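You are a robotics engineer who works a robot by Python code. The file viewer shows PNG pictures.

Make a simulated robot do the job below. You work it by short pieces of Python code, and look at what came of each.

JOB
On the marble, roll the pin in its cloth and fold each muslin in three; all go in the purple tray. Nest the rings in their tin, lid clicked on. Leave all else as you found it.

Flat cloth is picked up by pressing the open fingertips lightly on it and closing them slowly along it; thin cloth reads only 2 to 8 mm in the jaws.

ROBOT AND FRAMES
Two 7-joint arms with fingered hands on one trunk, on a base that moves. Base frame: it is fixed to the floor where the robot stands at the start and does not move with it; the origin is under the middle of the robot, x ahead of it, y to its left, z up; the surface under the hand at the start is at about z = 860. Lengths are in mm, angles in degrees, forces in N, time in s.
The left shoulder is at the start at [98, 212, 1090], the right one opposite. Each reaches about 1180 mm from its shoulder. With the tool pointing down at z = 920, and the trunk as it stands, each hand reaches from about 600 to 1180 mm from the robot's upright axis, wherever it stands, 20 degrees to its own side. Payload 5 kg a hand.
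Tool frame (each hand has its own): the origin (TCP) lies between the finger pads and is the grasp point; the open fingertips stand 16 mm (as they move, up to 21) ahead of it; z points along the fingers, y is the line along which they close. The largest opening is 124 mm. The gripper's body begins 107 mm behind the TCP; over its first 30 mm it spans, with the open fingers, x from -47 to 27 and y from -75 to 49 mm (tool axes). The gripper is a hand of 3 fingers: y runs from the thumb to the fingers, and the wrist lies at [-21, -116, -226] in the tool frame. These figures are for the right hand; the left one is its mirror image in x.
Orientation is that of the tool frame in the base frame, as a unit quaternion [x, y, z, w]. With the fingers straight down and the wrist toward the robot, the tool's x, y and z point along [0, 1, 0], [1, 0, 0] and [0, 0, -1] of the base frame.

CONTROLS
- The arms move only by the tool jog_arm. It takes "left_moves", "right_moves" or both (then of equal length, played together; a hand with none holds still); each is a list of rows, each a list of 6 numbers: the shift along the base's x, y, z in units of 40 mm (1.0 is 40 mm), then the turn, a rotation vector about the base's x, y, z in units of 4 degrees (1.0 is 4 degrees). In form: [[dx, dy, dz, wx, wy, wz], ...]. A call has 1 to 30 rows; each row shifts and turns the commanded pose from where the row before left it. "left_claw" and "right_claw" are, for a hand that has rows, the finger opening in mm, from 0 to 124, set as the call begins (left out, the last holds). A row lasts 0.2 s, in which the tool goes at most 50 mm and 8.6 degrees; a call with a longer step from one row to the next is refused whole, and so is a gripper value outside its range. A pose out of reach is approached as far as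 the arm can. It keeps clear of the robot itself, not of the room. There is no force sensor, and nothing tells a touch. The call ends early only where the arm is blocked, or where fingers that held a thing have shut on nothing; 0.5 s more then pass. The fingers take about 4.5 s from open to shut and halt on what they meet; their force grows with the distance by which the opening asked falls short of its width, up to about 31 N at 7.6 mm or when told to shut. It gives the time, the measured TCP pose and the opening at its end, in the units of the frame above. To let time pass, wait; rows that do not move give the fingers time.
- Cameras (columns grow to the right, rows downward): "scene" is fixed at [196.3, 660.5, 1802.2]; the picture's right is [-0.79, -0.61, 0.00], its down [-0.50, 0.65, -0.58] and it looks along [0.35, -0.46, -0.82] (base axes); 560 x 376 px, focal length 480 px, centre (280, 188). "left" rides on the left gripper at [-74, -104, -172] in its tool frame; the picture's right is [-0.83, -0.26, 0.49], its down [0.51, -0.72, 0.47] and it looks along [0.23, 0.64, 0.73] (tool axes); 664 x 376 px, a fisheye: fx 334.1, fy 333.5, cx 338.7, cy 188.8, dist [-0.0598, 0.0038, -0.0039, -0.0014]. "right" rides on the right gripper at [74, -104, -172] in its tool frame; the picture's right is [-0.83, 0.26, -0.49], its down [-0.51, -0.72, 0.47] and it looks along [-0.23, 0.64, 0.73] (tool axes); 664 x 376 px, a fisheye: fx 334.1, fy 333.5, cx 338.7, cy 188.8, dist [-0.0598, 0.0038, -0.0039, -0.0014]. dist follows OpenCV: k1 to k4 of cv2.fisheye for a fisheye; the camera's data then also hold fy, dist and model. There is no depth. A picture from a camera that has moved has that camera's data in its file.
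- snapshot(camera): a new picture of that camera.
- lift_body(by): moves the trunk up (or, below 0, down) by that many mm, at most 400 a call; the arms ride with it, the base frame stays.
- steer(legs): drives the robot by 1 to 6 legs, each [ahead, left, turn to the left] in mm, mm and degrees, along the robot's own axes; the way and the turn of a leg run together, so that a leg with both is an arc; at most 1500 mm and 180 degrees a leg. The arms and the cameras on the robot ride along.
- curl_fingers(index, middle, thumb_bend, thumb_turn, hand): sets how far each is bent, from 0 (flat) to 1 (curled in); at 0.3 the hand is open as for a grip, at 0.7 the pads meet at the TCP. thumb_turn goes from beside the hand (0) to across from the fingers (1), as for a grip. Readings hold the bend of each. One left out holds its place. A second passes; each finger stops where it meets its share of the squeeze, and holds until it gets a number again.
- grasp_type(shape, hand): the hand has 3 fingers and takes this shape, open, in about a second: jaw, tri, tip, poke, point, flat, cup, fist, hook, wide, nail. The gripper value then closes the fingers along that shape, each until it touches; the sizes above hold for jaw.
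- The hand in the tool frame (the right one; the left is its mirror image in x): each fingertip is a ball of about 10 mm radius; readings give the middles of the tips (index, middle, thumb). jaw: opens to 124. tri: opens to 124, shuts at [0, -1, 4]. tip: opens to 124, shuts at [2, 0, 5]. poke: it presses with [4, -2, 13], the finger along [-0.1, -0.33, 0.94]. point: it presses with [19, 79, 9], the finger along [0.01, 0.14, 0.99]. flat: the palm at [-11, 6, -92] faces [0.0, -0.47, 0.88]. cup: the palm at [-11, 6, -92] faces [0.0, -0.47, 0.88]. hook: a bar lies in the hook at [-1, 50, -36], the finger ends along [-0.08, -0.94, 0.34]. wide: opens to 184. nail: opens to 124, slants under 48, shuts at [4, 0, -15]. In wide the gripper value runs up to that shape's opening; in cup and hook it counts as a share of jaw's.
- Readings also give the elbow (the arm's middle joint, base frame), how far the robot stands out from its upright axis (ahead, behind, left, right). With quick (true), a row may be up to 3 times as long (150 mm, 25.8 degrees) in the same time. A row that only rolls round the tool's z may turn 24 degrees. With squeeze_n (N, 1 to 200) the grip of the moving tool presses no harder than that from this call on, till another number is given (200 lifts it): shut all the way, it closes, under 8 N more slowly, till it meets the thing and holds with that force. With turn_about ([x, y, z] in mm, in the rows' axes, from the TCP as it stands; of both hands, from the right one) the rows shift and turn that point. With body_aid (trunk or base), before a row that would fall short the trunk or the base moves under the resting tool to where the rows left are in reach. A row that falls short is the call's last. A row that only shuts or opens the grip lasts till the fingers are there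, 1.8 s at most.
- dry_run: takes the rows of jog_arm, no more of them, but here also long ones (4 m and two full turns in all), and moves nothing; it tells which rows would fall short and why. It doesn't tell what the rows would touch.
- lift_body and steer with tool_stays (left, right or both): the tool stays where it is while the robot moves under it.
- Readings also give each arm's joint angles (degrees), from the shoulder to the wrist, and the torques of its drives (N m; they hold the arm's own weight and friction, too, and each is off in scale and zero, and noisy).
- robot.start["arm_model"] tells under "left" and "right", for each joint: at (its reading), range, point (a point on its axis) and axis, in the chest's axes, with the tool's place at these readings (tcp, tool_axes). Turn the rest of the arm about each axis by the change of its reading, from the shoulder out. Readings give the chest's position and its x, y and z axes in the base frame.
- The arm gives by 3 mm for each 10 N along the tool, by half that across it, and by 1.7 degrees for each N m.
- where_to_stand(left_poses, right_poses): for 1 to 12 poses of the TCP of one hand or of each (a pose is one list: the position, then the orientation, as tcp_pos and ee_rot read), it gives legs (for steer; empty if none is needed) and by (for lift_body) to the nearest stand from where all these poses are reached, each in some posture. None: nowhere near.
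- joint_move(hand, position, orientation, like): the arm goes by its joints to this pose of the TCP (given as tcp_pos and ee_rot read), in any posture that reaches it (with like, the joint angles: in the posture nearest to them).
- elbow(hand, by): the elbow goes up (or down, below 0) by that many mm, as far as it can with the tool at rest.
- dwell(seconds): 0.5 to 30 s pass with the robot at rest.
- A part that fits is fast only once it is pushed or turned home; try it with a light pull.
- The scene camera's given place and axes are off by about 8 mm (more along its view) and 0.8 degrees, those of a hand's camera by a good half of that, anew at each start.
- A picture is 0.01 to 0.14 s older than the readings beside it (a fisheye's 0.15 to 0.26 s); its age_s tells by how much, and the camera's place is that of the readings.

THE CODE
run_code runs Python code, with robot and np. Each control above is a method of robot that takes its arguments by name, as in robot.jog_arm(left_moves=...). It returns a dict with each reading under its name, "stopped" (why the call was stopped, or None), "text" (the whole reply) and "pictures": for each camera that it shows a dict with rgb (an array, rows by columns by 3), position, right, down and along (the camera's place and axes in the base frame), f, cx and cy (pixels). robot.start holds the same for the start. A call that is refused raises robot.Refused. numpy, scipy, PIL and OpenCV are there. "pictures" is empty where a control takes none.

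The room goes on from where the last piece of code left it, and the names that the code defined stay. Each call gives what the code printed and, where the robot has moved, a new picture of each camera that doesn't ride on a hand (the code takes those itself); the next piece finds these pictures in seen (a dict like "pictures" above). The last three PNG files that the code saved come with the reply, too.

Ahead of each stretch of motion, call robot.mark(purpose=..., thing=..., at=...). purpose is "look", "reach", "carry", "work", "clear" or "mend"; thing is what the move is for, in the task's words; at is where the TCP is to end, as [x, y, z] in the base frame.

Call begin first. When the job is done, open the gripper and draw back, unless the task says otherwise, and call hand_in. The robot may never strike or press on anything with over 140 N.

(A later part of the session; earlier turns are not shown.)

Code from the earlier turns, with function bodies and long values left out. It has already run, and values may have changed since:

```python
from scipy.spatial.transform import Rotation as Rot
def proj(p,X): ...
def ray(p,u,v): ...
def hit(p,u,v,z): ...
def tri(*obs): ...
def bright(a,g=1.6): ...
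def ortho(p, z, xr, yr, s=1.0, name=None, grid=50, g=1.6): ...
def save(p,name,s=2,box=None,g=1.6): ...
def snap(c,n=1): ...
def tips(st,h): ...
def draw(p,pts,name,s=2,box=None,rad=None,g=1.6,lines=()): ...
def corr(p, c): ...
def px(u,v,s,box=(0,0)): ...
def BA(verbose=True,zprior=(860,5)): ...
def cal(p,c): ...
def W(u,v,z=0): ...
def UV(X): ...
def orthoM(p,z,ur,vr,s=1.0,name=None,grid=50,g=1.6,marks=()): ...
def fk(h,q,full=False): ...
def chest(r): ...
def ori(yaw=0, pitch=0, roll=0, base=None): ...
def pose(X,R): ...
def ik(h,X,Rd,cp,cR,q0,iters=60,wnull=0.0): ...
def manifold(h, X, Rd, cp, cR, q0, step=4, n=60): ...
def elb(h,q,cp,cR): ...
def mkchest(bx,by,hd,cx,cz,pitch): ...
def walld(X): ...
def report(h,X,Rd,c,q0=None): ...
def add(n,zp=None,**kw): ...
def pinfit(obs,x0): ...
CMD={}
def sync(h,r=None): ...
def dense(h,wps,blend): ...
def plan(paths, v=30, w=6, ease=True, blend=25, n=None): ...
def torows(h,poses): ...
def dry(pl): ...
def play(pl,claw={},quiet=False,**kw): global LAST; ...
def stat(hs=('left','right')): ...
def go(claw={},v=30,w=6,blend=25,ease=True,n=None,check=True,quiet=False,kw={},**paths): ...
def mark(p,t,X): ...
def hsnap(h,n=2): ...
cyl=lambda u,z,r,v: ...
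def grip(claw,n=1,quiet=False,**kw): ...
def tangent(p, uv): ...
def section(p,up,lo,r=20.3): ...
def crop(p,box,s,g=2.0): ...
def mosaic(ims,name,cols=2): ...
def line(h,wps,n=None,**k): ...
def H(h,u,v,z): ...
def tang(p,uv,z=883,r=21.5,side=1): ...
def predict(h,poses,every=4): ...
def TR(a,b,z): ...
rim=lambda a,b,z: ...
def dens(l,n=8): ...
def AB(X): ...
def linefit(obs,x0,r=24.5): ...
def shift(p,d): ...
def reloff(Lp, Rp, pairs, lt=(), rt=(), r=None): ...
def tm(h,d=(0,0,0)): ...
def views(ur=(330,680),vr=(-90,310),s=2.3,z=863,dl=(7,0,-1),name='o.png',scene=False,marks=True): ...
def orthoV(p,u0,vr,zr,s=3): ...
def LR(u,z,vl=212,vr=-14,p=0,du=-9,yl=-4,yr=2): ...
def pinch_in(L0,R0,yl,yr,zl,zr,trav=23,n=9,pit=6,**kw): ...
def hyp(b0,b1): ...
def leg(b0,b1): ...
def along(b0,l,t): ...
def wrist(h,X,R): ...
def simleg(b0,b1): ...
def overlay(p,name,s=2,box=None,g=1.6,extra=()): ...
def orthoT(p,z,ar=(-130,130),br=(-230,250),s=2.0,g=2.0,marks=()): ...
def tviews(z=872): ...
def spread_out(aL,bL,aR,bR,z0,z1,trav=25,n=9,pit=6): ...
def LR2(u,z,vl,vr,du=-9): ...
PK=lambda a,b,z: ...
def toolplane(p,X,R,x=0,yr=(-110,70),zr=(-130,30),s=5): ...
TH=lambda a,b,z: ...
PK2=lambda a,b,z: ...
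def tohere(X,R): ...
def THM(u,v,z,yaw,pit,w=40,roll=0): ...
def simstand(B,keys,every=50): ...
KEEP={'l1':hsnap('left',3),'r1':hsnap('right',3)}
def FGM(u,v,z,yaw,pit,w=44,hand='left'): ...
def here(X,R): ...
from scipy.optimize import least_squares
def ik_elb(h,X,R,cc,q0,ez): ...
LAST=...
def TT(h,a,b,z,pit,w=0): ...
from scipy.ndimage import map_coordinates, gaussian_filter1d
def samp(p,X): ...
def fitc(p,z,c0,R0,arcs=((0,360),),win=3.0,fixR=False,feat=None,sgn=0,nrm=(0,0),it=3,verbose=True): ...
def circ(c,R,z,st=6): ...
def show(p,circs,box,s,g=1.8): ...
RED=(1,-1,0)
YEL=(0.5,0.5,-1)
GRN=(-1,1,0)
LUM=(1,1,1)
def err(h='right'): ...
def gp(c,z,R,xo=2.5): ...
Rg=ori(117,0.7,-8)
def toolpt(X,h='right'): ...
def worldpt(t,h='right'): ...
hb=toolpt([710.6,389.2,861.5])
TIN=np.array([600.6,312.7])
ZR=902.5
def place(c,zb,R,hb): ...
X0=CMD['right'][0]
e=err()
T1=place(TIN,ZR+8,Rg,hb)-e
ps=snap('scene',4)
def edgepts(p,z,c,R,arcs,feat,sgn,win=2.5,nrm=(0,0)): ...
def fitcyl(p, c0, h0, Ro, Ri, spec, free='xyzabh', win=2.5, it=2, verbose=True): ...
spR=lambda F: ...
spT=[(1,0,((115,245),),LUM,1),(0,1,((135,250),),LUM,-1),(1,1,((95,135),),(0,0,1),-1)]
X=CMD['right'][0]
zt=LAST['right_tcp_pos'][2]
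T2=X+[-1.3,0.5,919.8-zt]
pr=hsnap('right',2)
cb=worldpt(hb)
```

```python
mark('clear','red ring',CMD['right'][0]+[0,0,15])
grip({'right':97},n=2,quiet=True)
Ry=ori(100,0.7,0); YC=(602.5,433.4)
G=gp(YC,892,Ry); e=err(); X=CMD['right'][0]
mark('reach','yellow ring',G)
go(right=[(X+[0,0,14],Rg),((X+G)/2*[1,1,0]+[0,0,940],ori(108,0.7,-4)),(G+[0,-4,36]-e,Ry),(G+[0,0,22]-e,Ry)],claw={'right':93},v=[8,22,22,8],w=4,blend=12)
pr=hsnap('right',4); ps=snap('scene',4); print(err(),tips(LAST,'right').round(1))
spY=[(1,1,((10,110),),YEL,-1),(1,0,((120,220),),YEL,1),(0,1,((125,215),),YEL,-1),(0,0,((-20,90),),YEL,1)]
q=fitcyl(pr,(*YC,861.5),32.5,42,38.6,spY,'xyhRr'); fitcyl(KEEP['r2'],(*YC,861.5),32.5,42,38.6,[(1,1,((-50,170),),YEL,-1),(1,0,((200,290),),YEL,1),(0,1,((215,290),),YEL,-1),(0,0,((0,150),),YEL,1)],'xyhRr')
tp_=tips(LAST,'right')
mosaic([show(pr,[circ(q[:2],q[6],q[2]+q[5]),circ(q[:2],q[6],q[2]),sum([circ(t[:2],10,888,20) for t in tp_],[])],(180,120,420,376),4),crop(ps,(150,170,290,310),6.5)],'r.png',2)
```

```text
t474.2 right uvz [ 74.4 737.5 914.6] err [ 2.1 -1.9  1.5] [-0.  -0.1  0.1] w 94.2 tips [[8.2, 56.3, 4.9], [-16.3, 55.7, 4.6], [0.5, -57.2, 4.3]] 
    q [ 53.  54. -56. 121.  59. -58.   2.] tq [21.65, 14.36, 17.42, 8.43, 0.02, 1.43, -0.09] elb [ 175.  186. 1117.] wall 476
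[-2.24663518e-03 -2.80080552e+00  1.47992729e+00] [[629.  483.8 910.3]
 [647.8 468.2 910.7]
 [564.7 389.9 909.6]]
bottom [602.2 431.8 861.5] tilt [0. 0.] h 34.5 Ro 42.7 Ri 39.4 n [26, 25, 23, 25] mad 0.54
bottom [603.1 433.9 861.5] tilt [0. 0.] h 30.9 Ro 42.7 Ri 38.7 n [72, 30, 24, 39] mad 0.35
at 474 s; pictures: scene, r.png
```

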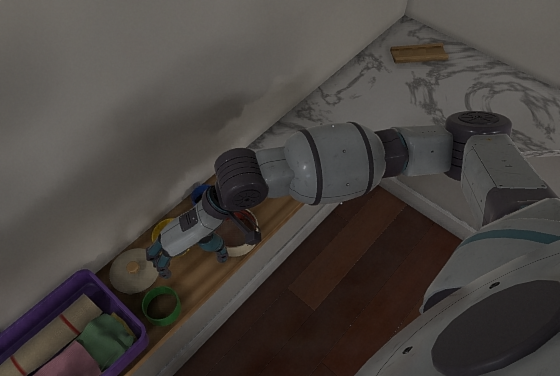

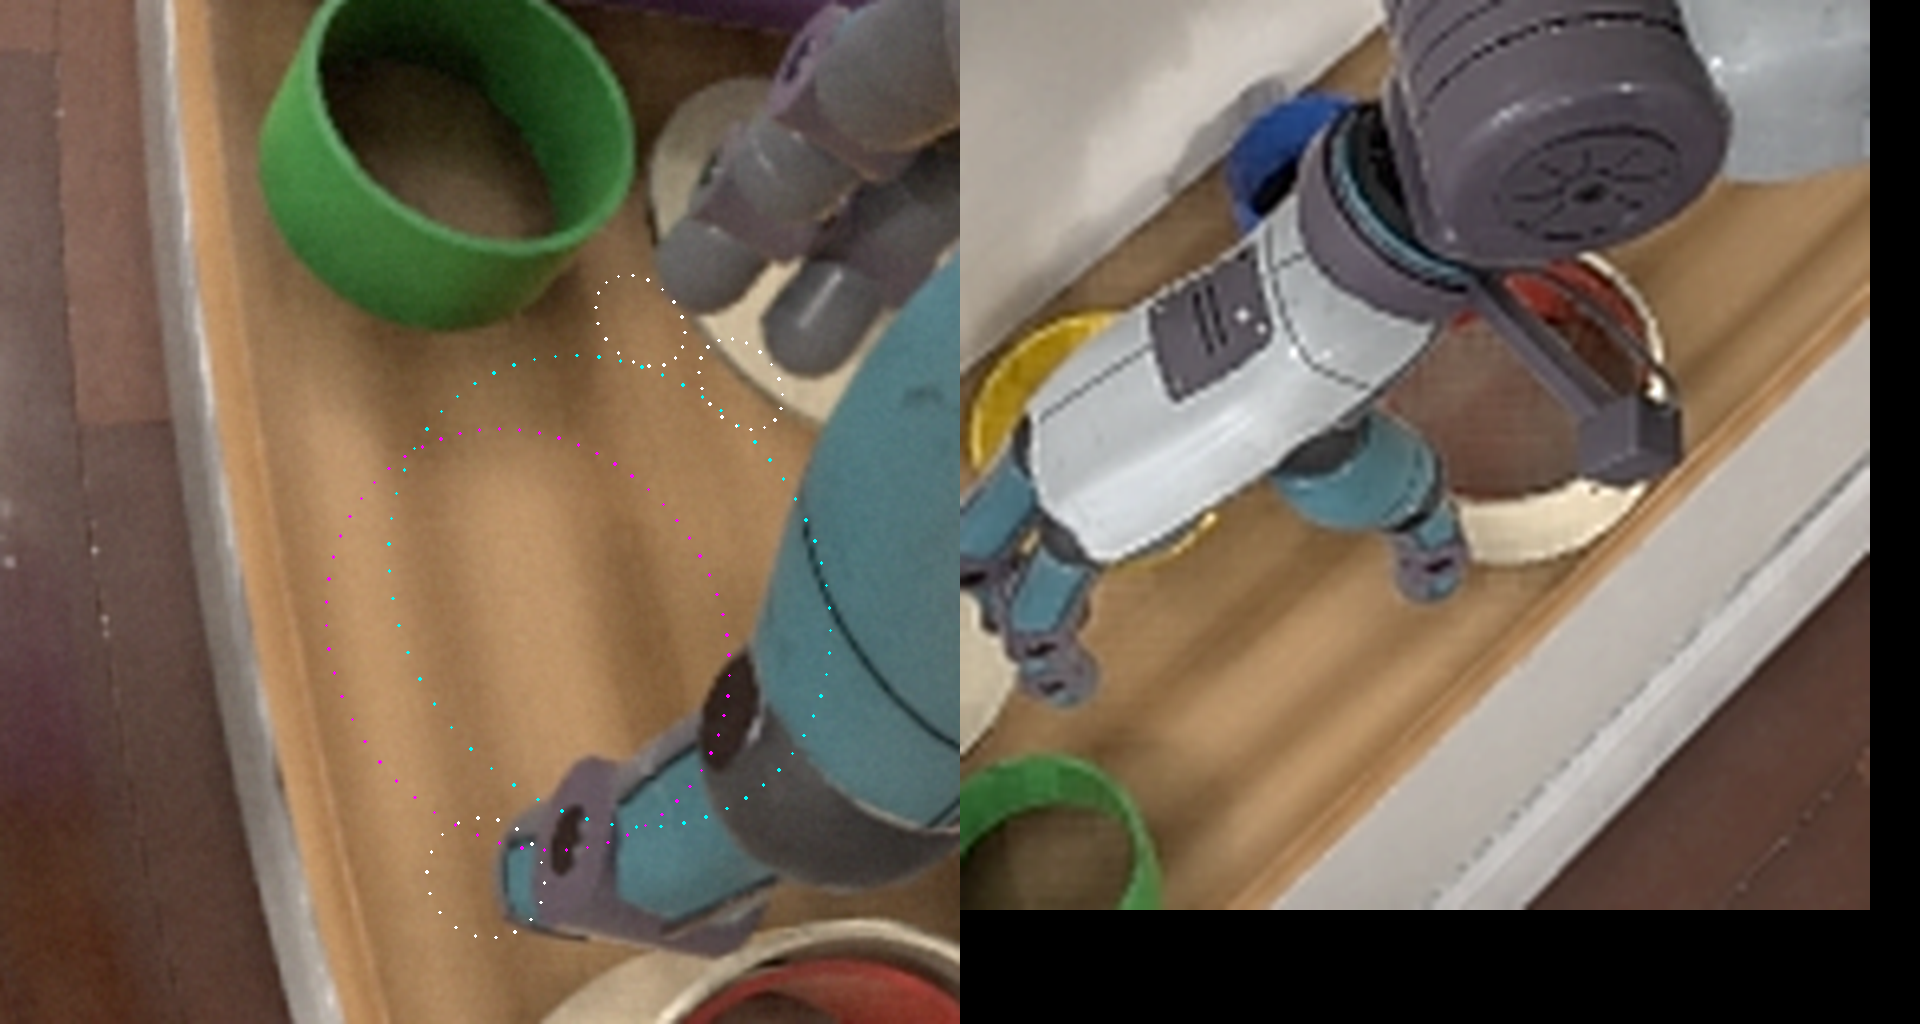

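```python
pr=hsnap('right',4); ps=snap('scene',8); pl=hsnap('left',6)
S=cal(ps,'scene')
mosaic([overlay(S,None,6,(100,160,270,330),1.9),overlay(pl,None,8,(290,0,400,110),1.9)],'a.png',2)
overlay(pr,'r.png',2.5)
mosaic([ortho(S,893,(530,790),(240,590),2.7,g=2),ortho(pl,893,(530,790),(240,590),2.7,g=2)],'o.png',2)
```

```text
at 474 s; pictures: r.png, o.png
```

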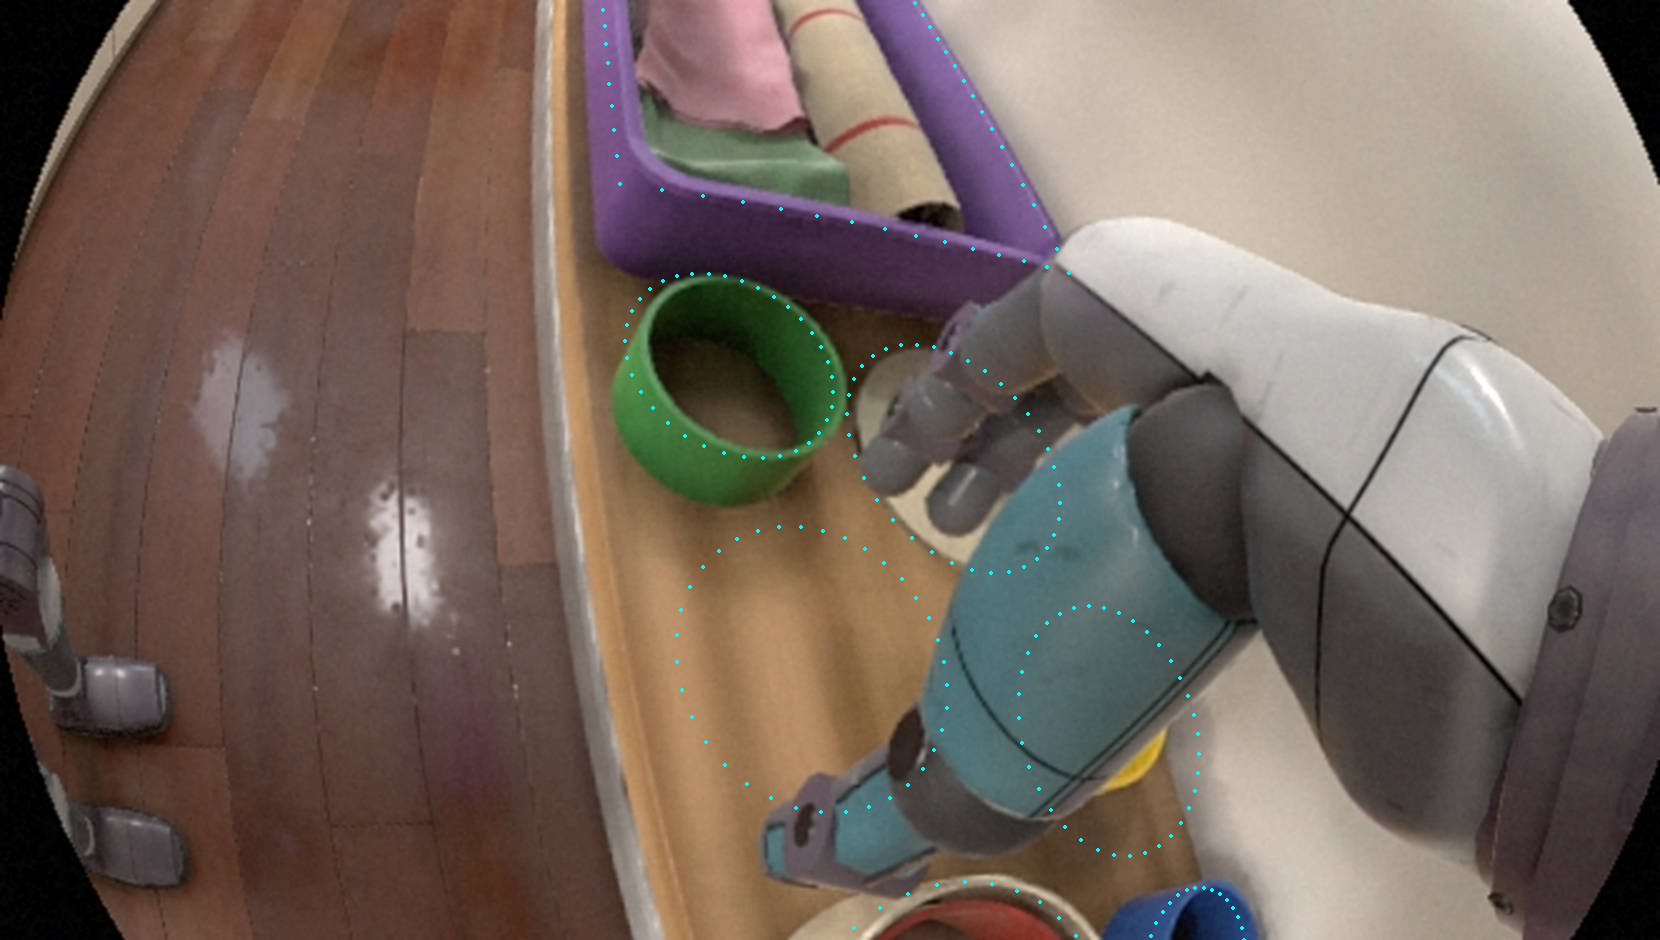

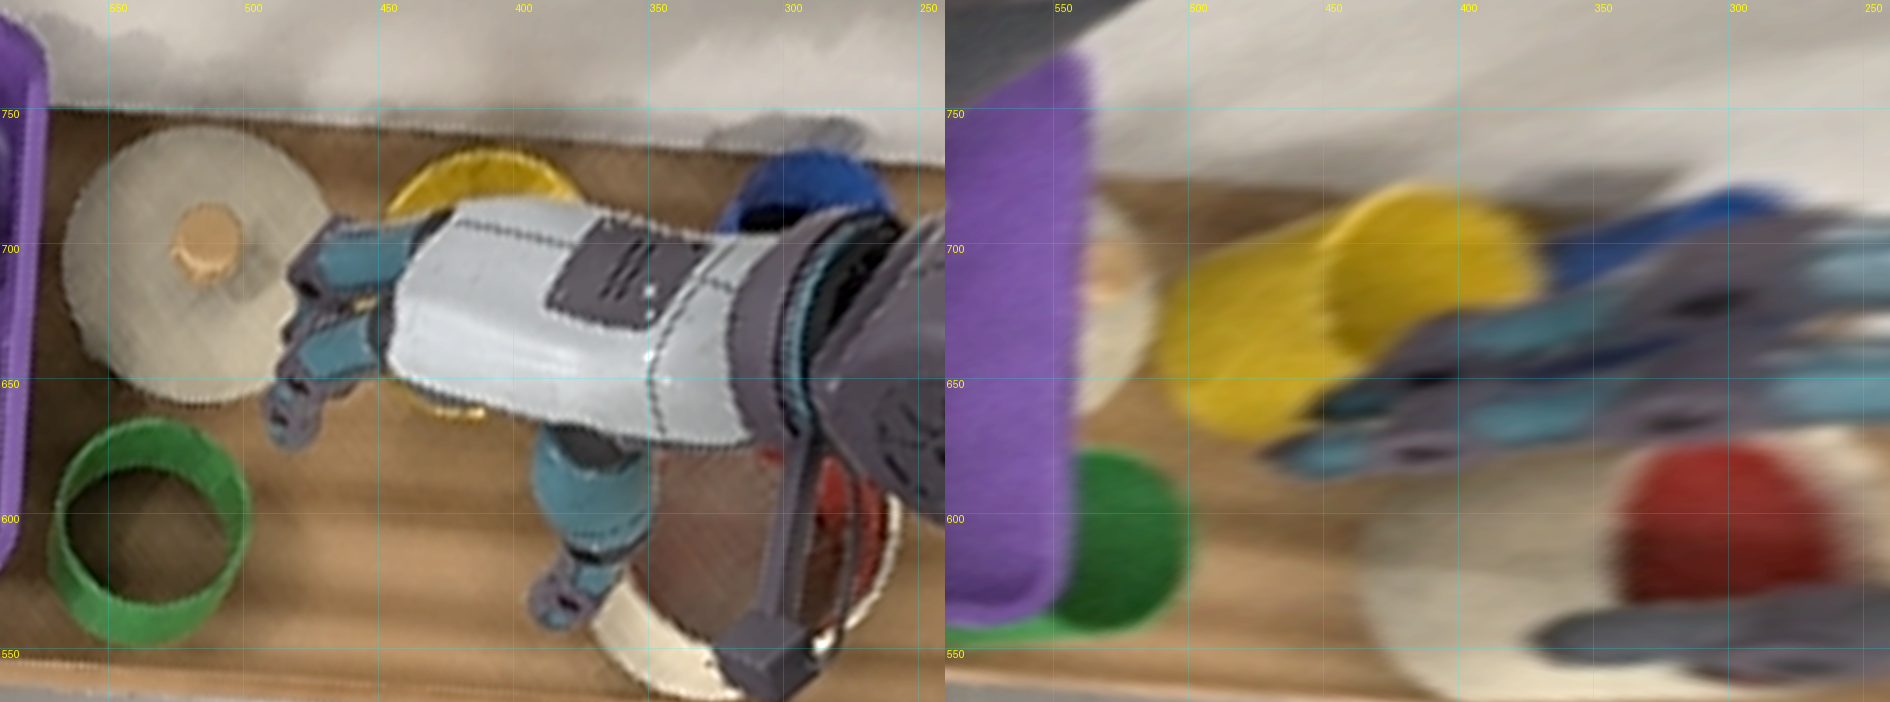

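```python
Ry=ori(108,0.7,-3); YC=(699,409)
G=gp(YC,892,Ry); e=err(); X=CMD['right'][0]
mark('reach','yellow ring',G)
go(right=[(X+[25,-6,18],ori(102,0.7,-1)),(G+[-12,3,38]-e,Ry),(G+[0,0,27]-e,Ry)],v=[18,22,10],w=4,blend=14)
pr=hsnap('right',4); ps=snap('scene',4); print(err(),tips(LAST,'right').round(1))
spY=[(1,1,((20,110),),YEL,-1),(1,0,((130,230),),YEL,1),(0,1,((130,230),),YEL,-1),(0,0,((0,95),),YEL,1)]
q=fitcyl(pr,(*YC,861.5),32,42.5,38.6,spY,'xyh',win=6,it=3); q=fitcyl(pr,q[:3],32,42.5,38.6,spY,'xyhRr')
tp_=tips(LAST,'right')
mosaic([show(pr,[circ(q[:2],q[6],q[2]+q[5]),circ(q[:2],q[6],q[2]),sum([circ(t[:2],10,888,20) for t in tp_],[])],(180,120,420,376),4),crop(ps,(130,160,270,300),6.5)],'r.png',2)
```

```text
t476.0 right uvz [156.1 792.5 918.3] err [ 1.7 -2.7  0.8] [ 0.1  0.  -0. ] w 94.2 tips [[8.2, 56.3, 4.9], [-16.3, 55.7, 4.6], [0.5, -57.2, 4.3]] 
    q [ 59.  49. -56. 106.  71. -58. -19.] tq [28.8, 12.01, 18.86, 8.45, 0.14, 1.35, 0.03] elb [ 188.  240. 1120.] wall 428
[-0.94485929 -3.06400773  0.77992729] [[717.5 462.6 913.8]
 [738.3 449.8 915.3]
 [666.8 360.8 913.2]]
bottom [699.8 407.9 861.5] tilt [0. 0.] h 29.7 Ro 42.5 Ri 38.6 n [23, 34, 34, 31] mad 0.39
bottom [699.9 408.3 861.5] tilt [0. 0.] h 28.7 Ro 42.5 Ri 38.0 n [22, 34, 34, 29] mad 0.32
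at 476 s; pictures: scene, r.png
```

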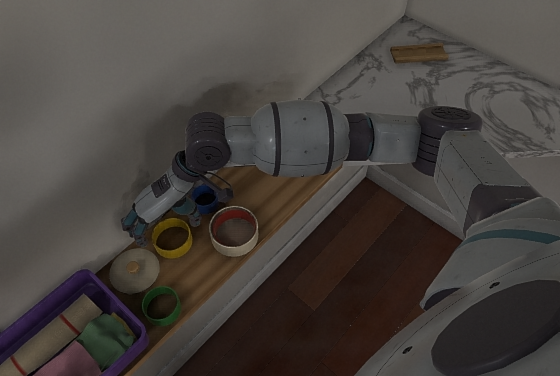

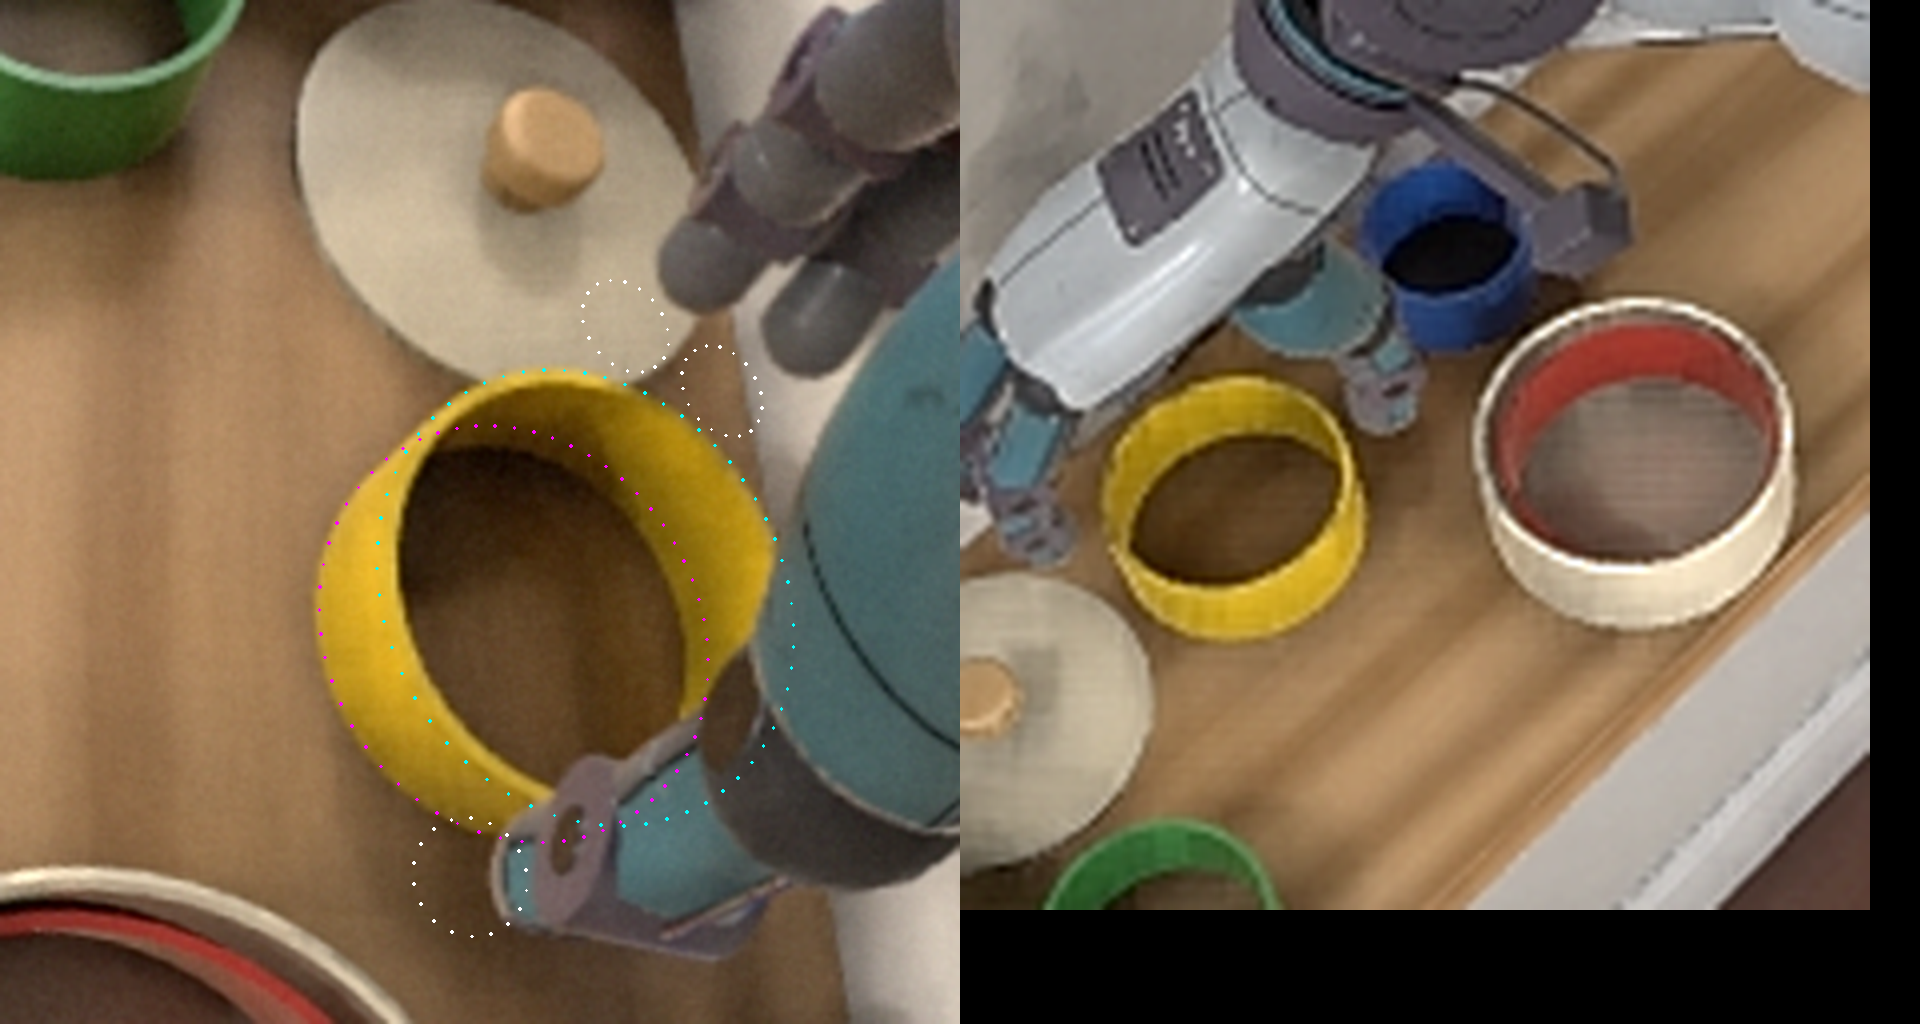

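```python
YC=(700.0,408.6); G=gp(YC,890.2,Ry); e=err()
go(right=[(G+[0,0,14]-e,Ry),(G-e,Ry)],v=[9,8],w=3,blend=3)
grip({'right':70},n=4,squeeze_n=10)
w=LAST['right_grip_width']; print(tips(LAST,'right').round(1),w)
pr=hsnap('right',3)
q=fitcyl(pr,(*YC,861.5),30.5,42.5,38.4,spY,'xyhRr',win=3); q2=fitcyl(pr,q[:3],30.5,42.5,38.4,spY,'xyab')
assert 72<w<86
hb=toolpt(q2[:3]); print(hb)
TIN=np.array([600.2,313.4]); ZR=903
X0=CMD['right'][0]; e=np.array([0,-2.6,1.0])
T1=place(TIN,ZR+5,Ry,hb)-e
mark('carry','yellow ring',T1-[0,0,19])
go(right=[(X0+[-2,0,25],Ry),(X0+[-25,-20,55],Ry),(T1+[8,7,8],Ry),(T1,Ry)],v=[10,18,22,8],blend=15)
pr=hsnap('right',4); ps=snap('scene',4)
cb=worldpt(hb); print(cb)
q=fitcyl(pr,cb,30.5,42.5,38.4,spY,'xyab')
qt=fitcyl(pr,(600,313.5,861.5),41.5,53.3,50.6,spT,'xyh',win=3)
mosaic([show(pr,[circ(q[:2],42.5,q[2]+30.5),circ(q[:2],42.5,q[2]),circ(qt[:2],53.3,903)],(180,140,420,376),4),crop(ps,(180,160,290,270),8)],'r.png',2)
```

```text
t477.3 right uvz [157.2 794.6 890.3] err [ 1.3 -2.   0.9] [ 0.2 -0.  -0. ] w 94.2 tips [[8.2, 56.3, 4.9], [-16.3, 55.7, 4.6], [0.5, -57.2, 4.3]] 
    q [ 58.  48. -57. 104.  70. -56. -20.] tq [28.74, 13.08, 18.52, 8.82, 0.15, 1.31, -0.02] elb [ 184.  241. 1113.] wall 430
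t478.9 right uvz [157.4 794.5 890.8] err [ 1.6 -2.   1.4] [ 0.2 -0.  -0. ] w 75.7 tips [[9.0, 47.2, 4.9], [-15.9, 45.5, 4.4], [0.0, -49.4, 4.1]] 
    q [ 58.  48. -57. 104.  70. -56. -20.] tq [28.26, 12.64, 18.36, 9.01, 0.15, 1.27, 0.04] elb [ 184.  241. 1113.] wall 430
[[714.7 455.6 886.1]
 [735.2 441.6 887.9]
 [673.6 367.7 886. ]] 75.7
bottom [699.3 410.7 861.5] tilt [0. 0.] h 33.3 Ro 41.1 Ri 38.0 n [28, 34, 34, 26] mad 0.24
bottom [700.2 410.7 861.5] tilt [1.3 0.8] h 30.5 Ro 42.5 Ri 38.4 n [25, 34, 34, 29] mad 0.31
[ 0.07974327  0.78119965 29.35314346]
t481.6 right uvz [163.9 654.9 937.7] err [ 2.2 -2.   1.4] [ 0.3 -0.1 -0.2] w 75.7 tips [[9.0, 47.2, 4.9], [-15.9, 45.5, 4.4], [0.0, -49.4, 4.1]] 
    q [ 51.  67. -52. 118.  79. -52. -23.] tq [20.59, 19.17, 18.56, 6.57, 0.32, 1.15, -0.04] elb [ 176.  103. 1188.] wall 533
[600.28555926 313.12208991 908.40533367]
bottom [599.1 313.7 908.4] tilt [ 1.5 -0.6] h 30.5 Ro 42.5 Ri 38.4 n [28, 34, 34, 31] mad 0.31
bottom [599.5 311.9 861.5] tilt [0. 0.] h 41.2 Ro 53.3 Ri 50.6 n [44, 39, 14] mad 0.15
at 482 s; pictures: scene, r.png
```

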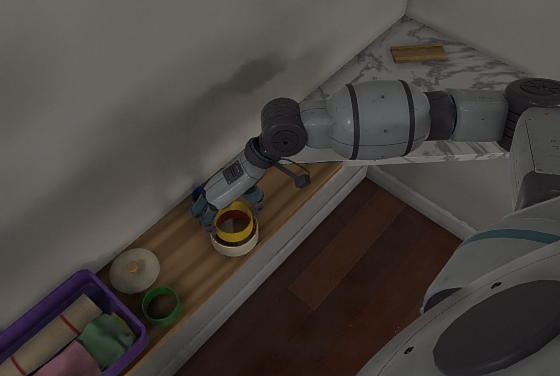

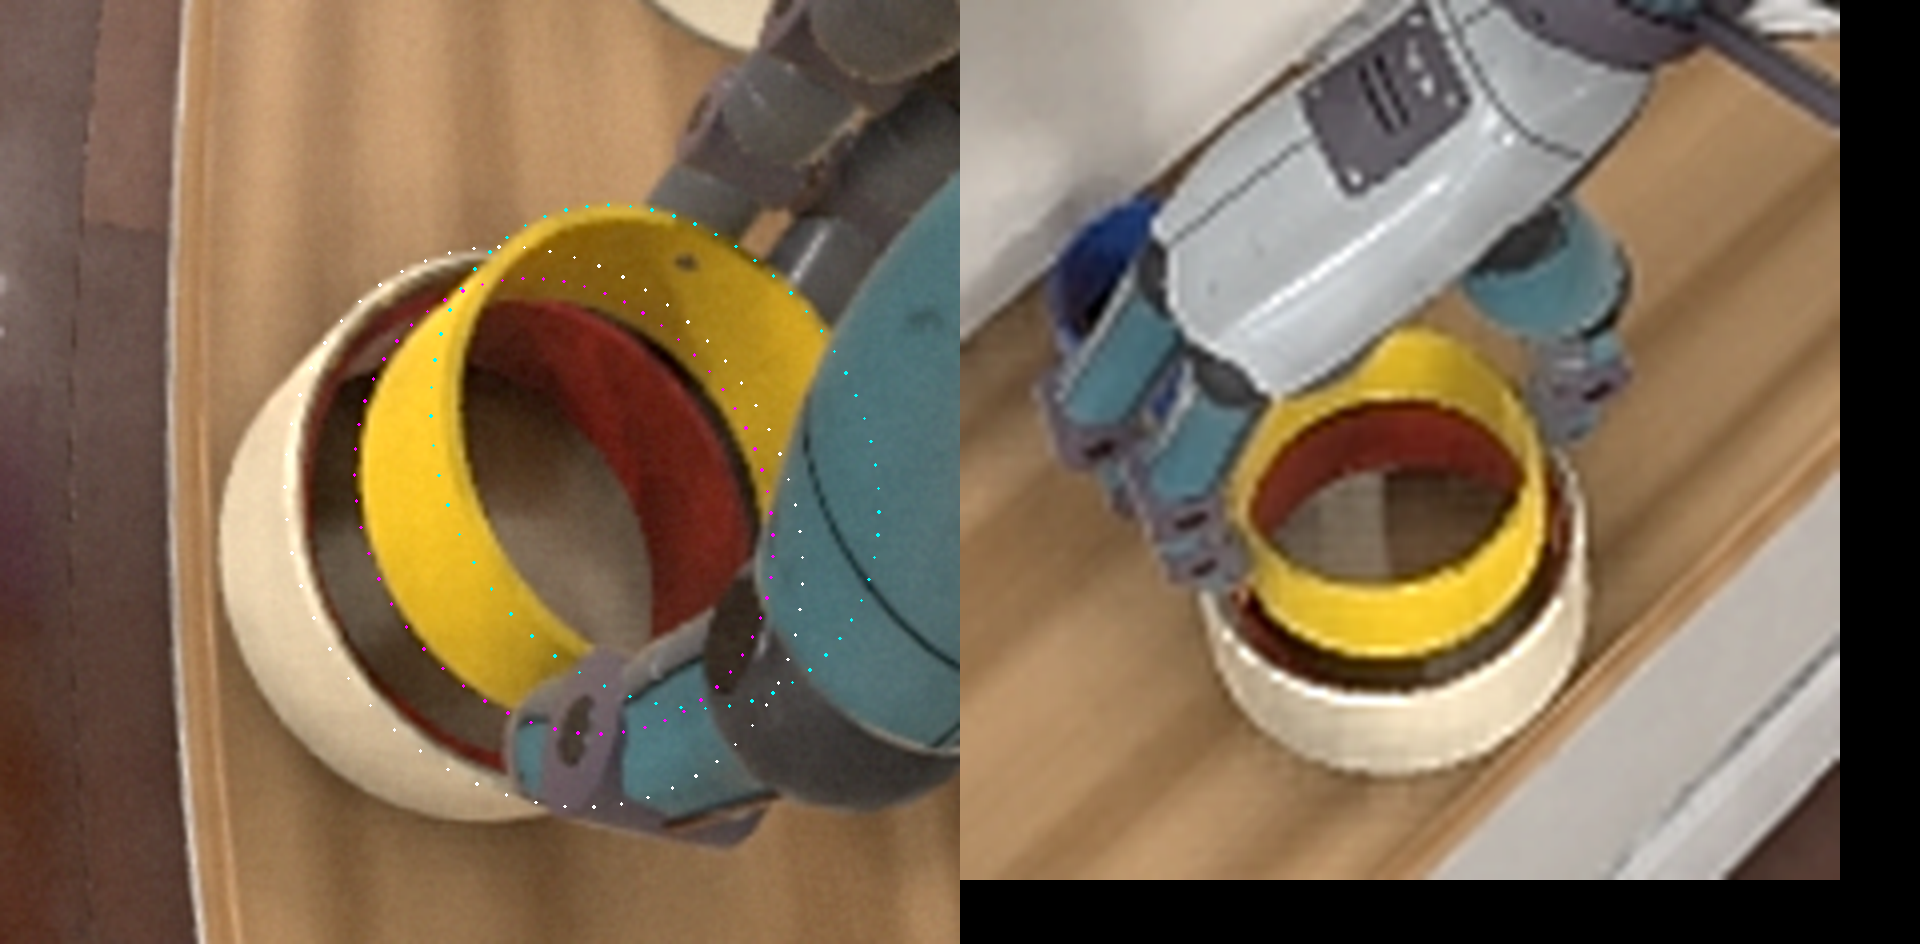

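```python
q=fitcyl(pr,cb,31,41.5,38.4,spY,'xyhRr'); q=fitcyl(pr,cb,31,41.4,38.4,spY,'xyzab'); q=fitcyl(pr,cb,31,41.4,38.4,spY,'xyab')
spRin=[(1,0,((130,240),),RED,1),(1,1,((-10,70),),RED,-1),(0,0,((-20,60),),RED,1)]
qr=fitcyl(pr,(599.5,312,863.5),31,47.3,44,spRin,'xy',win=4); qr=fitcyl(pr,qr[:3],31,47.3,44,spRin,'xyh',win=3)
show(pr,[circ(q[:2],41.4,q[2]),circ(qr[:2],44,qr[2]+qr[5]),circ(qr[:2],44,qr[2])],(220,180,400,360),6,2.2).save('r.png')
```

```text
bottom [599.4 313.4 908.4] tilt [0. 0.] h 30.7 Ro 42.7 Ri 37.7 n [27, 34, 34, 29] mad 0.18
bottom [595.2 311.1 914.4] tilt [2.4 0.2] h 31.0 Ro 41.4 Ri 38.4 n [30, 34, 34, 30] mad 0.27
bottom [598.3 314.7 908.4] tilt [ 2.4 -1.8] h 31.0 Ro 41.4 Ri 38.4 n [27, 34, 26, 26] mad 0.36
bottom [598.4 312.  863.5] tilt [0. 0.] h 31.0 Ro 47.3 Ri 44.0 n [33, 20, 26] mad 0.38
bottom [597.9 312.3 863.5] tilt [0. 0.] h 32.2 Ro 47.3 Ri 44.0 n [36, 25, 25] mad 0.56
at 482 s; pictures: r.png
```

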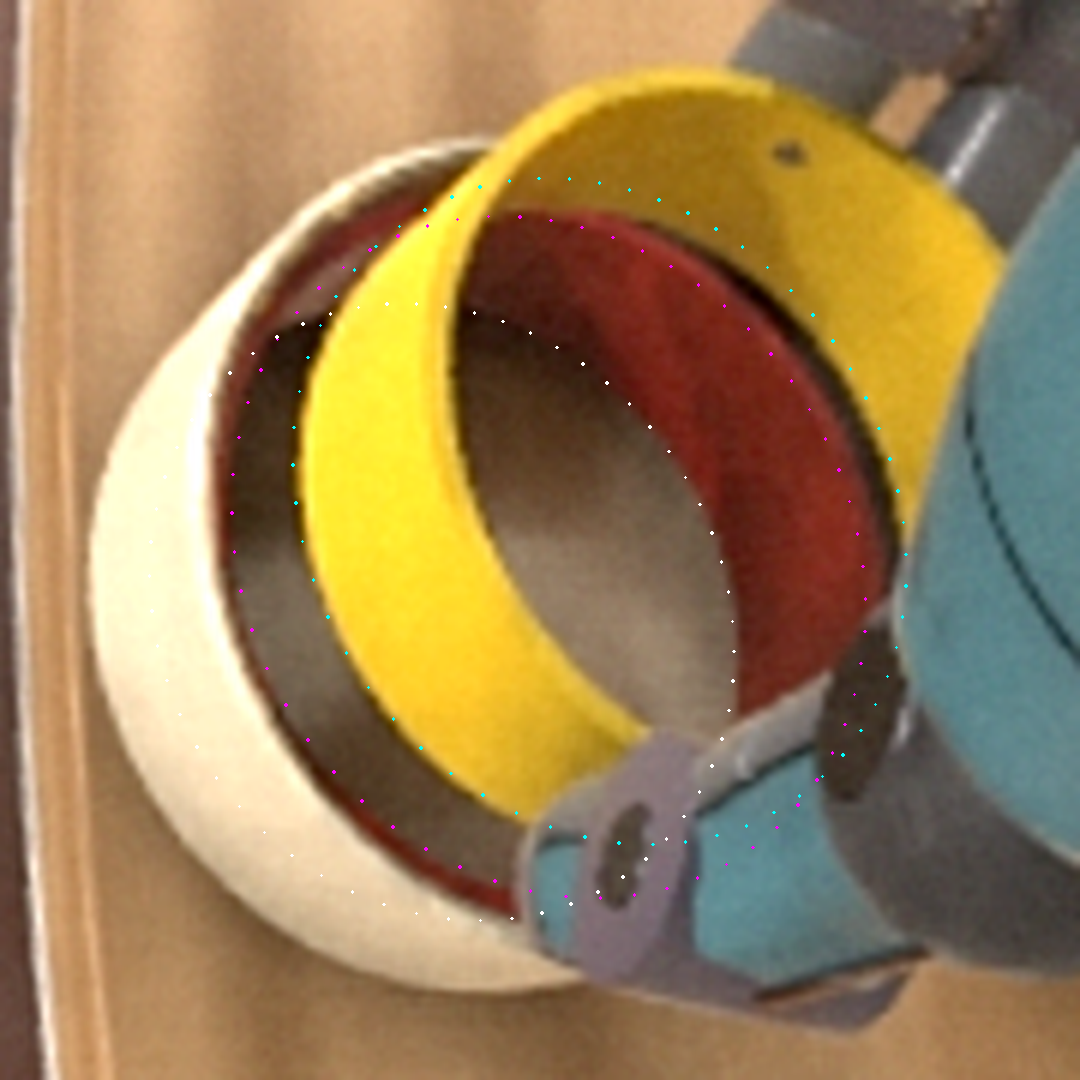

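```python
X=CMD['right'][0]; zt=LAST['right_tcp_pos'][2]
T2=X+[-0.9,-1.5,918.6-zt]
go(right=[(X+[-0.9,-1.5,-6],Ry),(T2,Ry)],v=[5,5],blend=2)
print(tips(LAST,'right').round(1),err())
pr=hsnap('right',3); cb=worldpt(hb); print(cb); ps=snap('scene',4)
mosaic([show(pr,[circ(cb[:2],41.6,cb[2]+30.5)],(220,180,400,360),5,2.2),crop(ps,(195,185,275,265),11)],'r.png',2)
```

```text
t483.1 right uvz [163.7 653.2 918.8] err [ 1.5 -2.1  1.6] [ 0.2 -0.1 -0. ] w 75.7 tips [[9.0, 47.2, 4.9], [-15.9, 45.5, 4.4], [0.0, -49.4, 4.1]] 
    q [ 50.  66. -52. 117.  78. -50. -24.] tq [19.76, 20.54, 18.28, 7.17, 0.21, 1.36, -0.01] elb [ 173.  103. 1181.] wall 536
[[613.3 357.  914.1]
 [633.8 343.  916. ]
 [572.2 269.1 914. ]] [-0.56766446 -2.4521254   1.59462903]
[598.86780175 312.06858689 889.50359612]
at 483 s; pictures: scene, r.png
```

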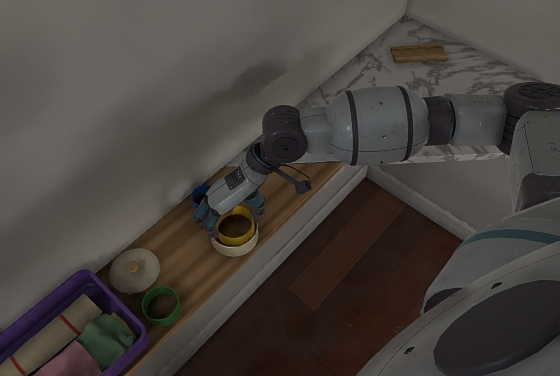

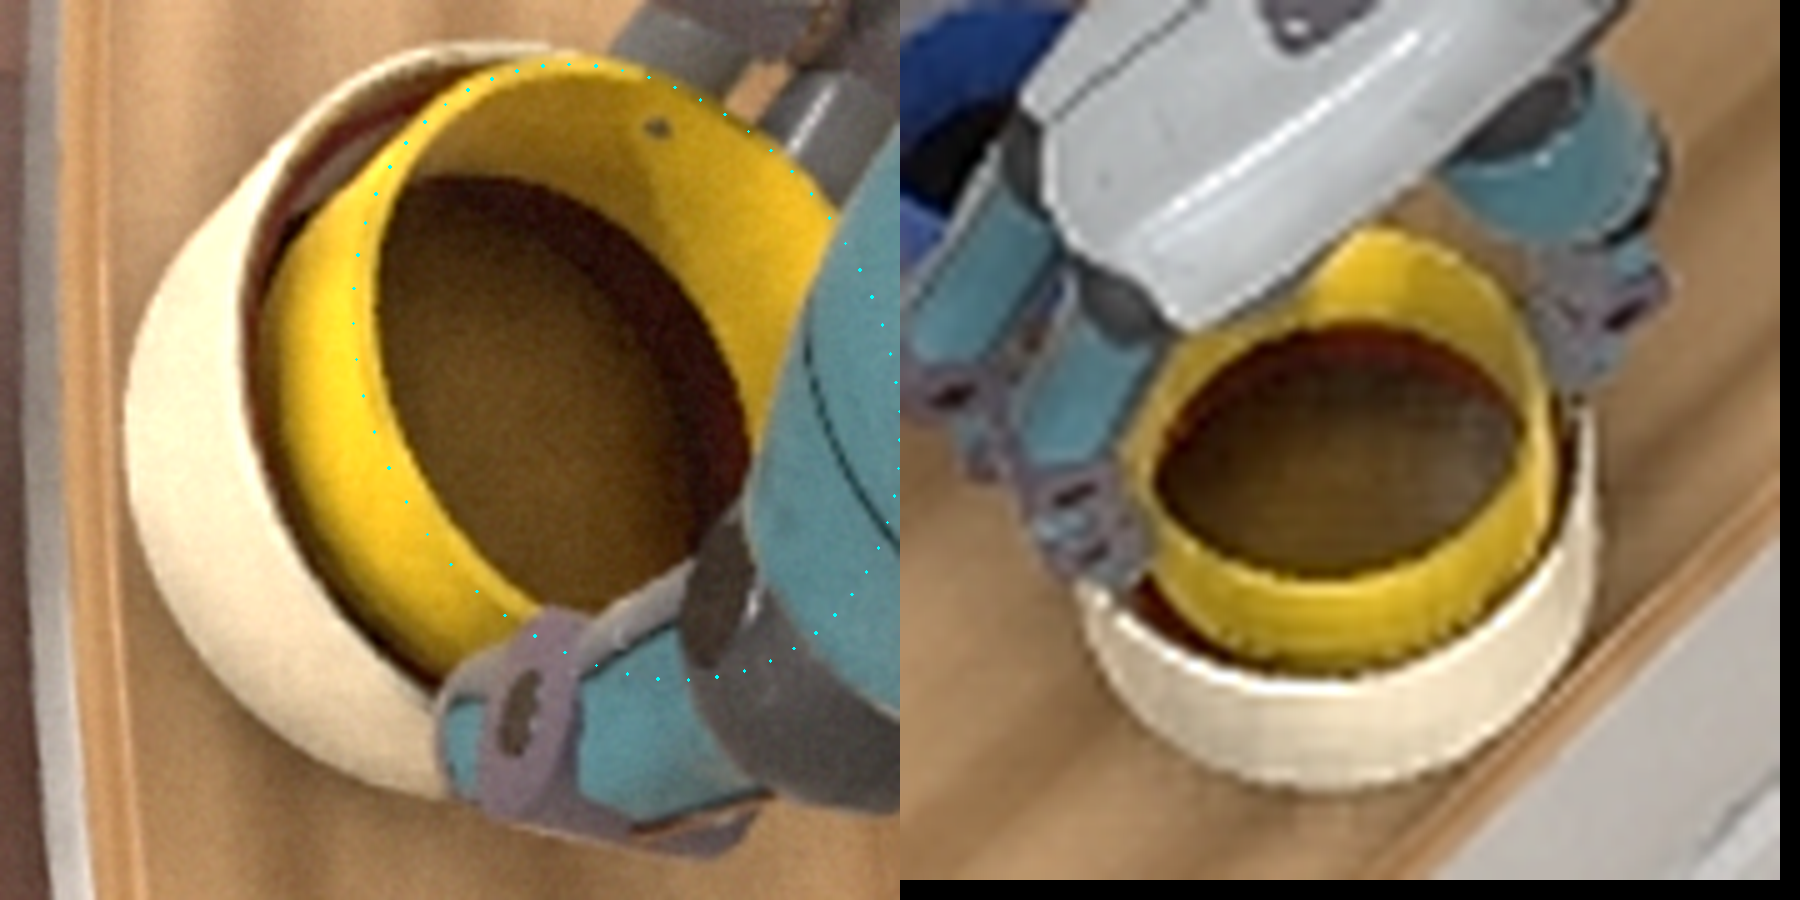

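```python
mark('clear','yellow ring',CMD['right'][0]+[0,0,15])
grip({'right':87},n=2,quiet=True)
Rn=ori(66,0.7,0); GC=(604.0,532.8)
G=gp(GC,890.5,Rn); e=np.array([-0.3,-2.6,1.0]); X=CMD['right'][0]
mark('reach','green ring',G)
go(right=[(X+[0,0,14],Ry),(np.array([600,400,945.]),ori(88,0.7,-1)),(G+[0,-10,45]-e,Rn),(G+[0,0,27]-e,Rn)],claw={'right':82},v=[8,24,24,9],w=5,blend=14)
pr=hsnap('right',4); ps=snap('scene',6); print(err(),tips(LAST,'right').round(1))
def spec(F,yaw):
    d=yaw-108
    return [(1,1,((20+d,110+d),),F,-1),(1,0,((130+d,230+d),),F,1),(0,1,((130+d,230+d),),F,-1),(0,0,((0+d,95+d),),F,1)]
q=fitcyl(pr,(*GC,861.5),31,36.3,33,spec(GRN,66),'xyh',win=5,it=3); q=fitcyl(pr,q[:3],31,36.3,33,spec(GRN,66),'xyhRr')
tp_=tips(LAST,'right')
mosaic([show(pr,[circ(q[:2],q[6],q[2]+q[5]),circ(q[:2],q[6],q[2]),sum([circ(t[:2],10,888,20) for t in tp_],[])],(180,120,420,376),4),crop(ps,(130,170,280,330),6.2)],'r.png',2)
```

```text
t487.8 right uvz [3.000e-01 8.062e+02 9.171e+02] err [ 1.  -2.2  0.6] [-0.2  0.   0.2] w 81.5 tips [[8.9, 50.0, 4.4], [-15.9, 50.7, 5.6], [0.1, -51.6, 4.0]] 
    q [ 50.  37. -57. 126.  24. -82.  47.] tq [23.07, 7.67, 15.6, 11.79, -0.98, 1.12, -0.1] elb [ 129.  291. 1029.] wall 434
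[-0.94199602 -2.18231609  0.6       ] [[647.5 559.4 913.1]
 [655.8 536.  911.9]
 [553.5 519.9 912.7]]
bottom [603.4 532.2 861.5] tilt [0. 0.] h 32.3 Ro 36.3 Ri 33.0 n [22, 34, 34, 31] mad 0.20
bottom [603.3 532.2 861.5] tilt [0. 0.] h 32.5 Ro 36.2 Ri 33.0 n [23, 34, 34, 30] mad 0.25
at 488 s; pictures: scene, r.png
```

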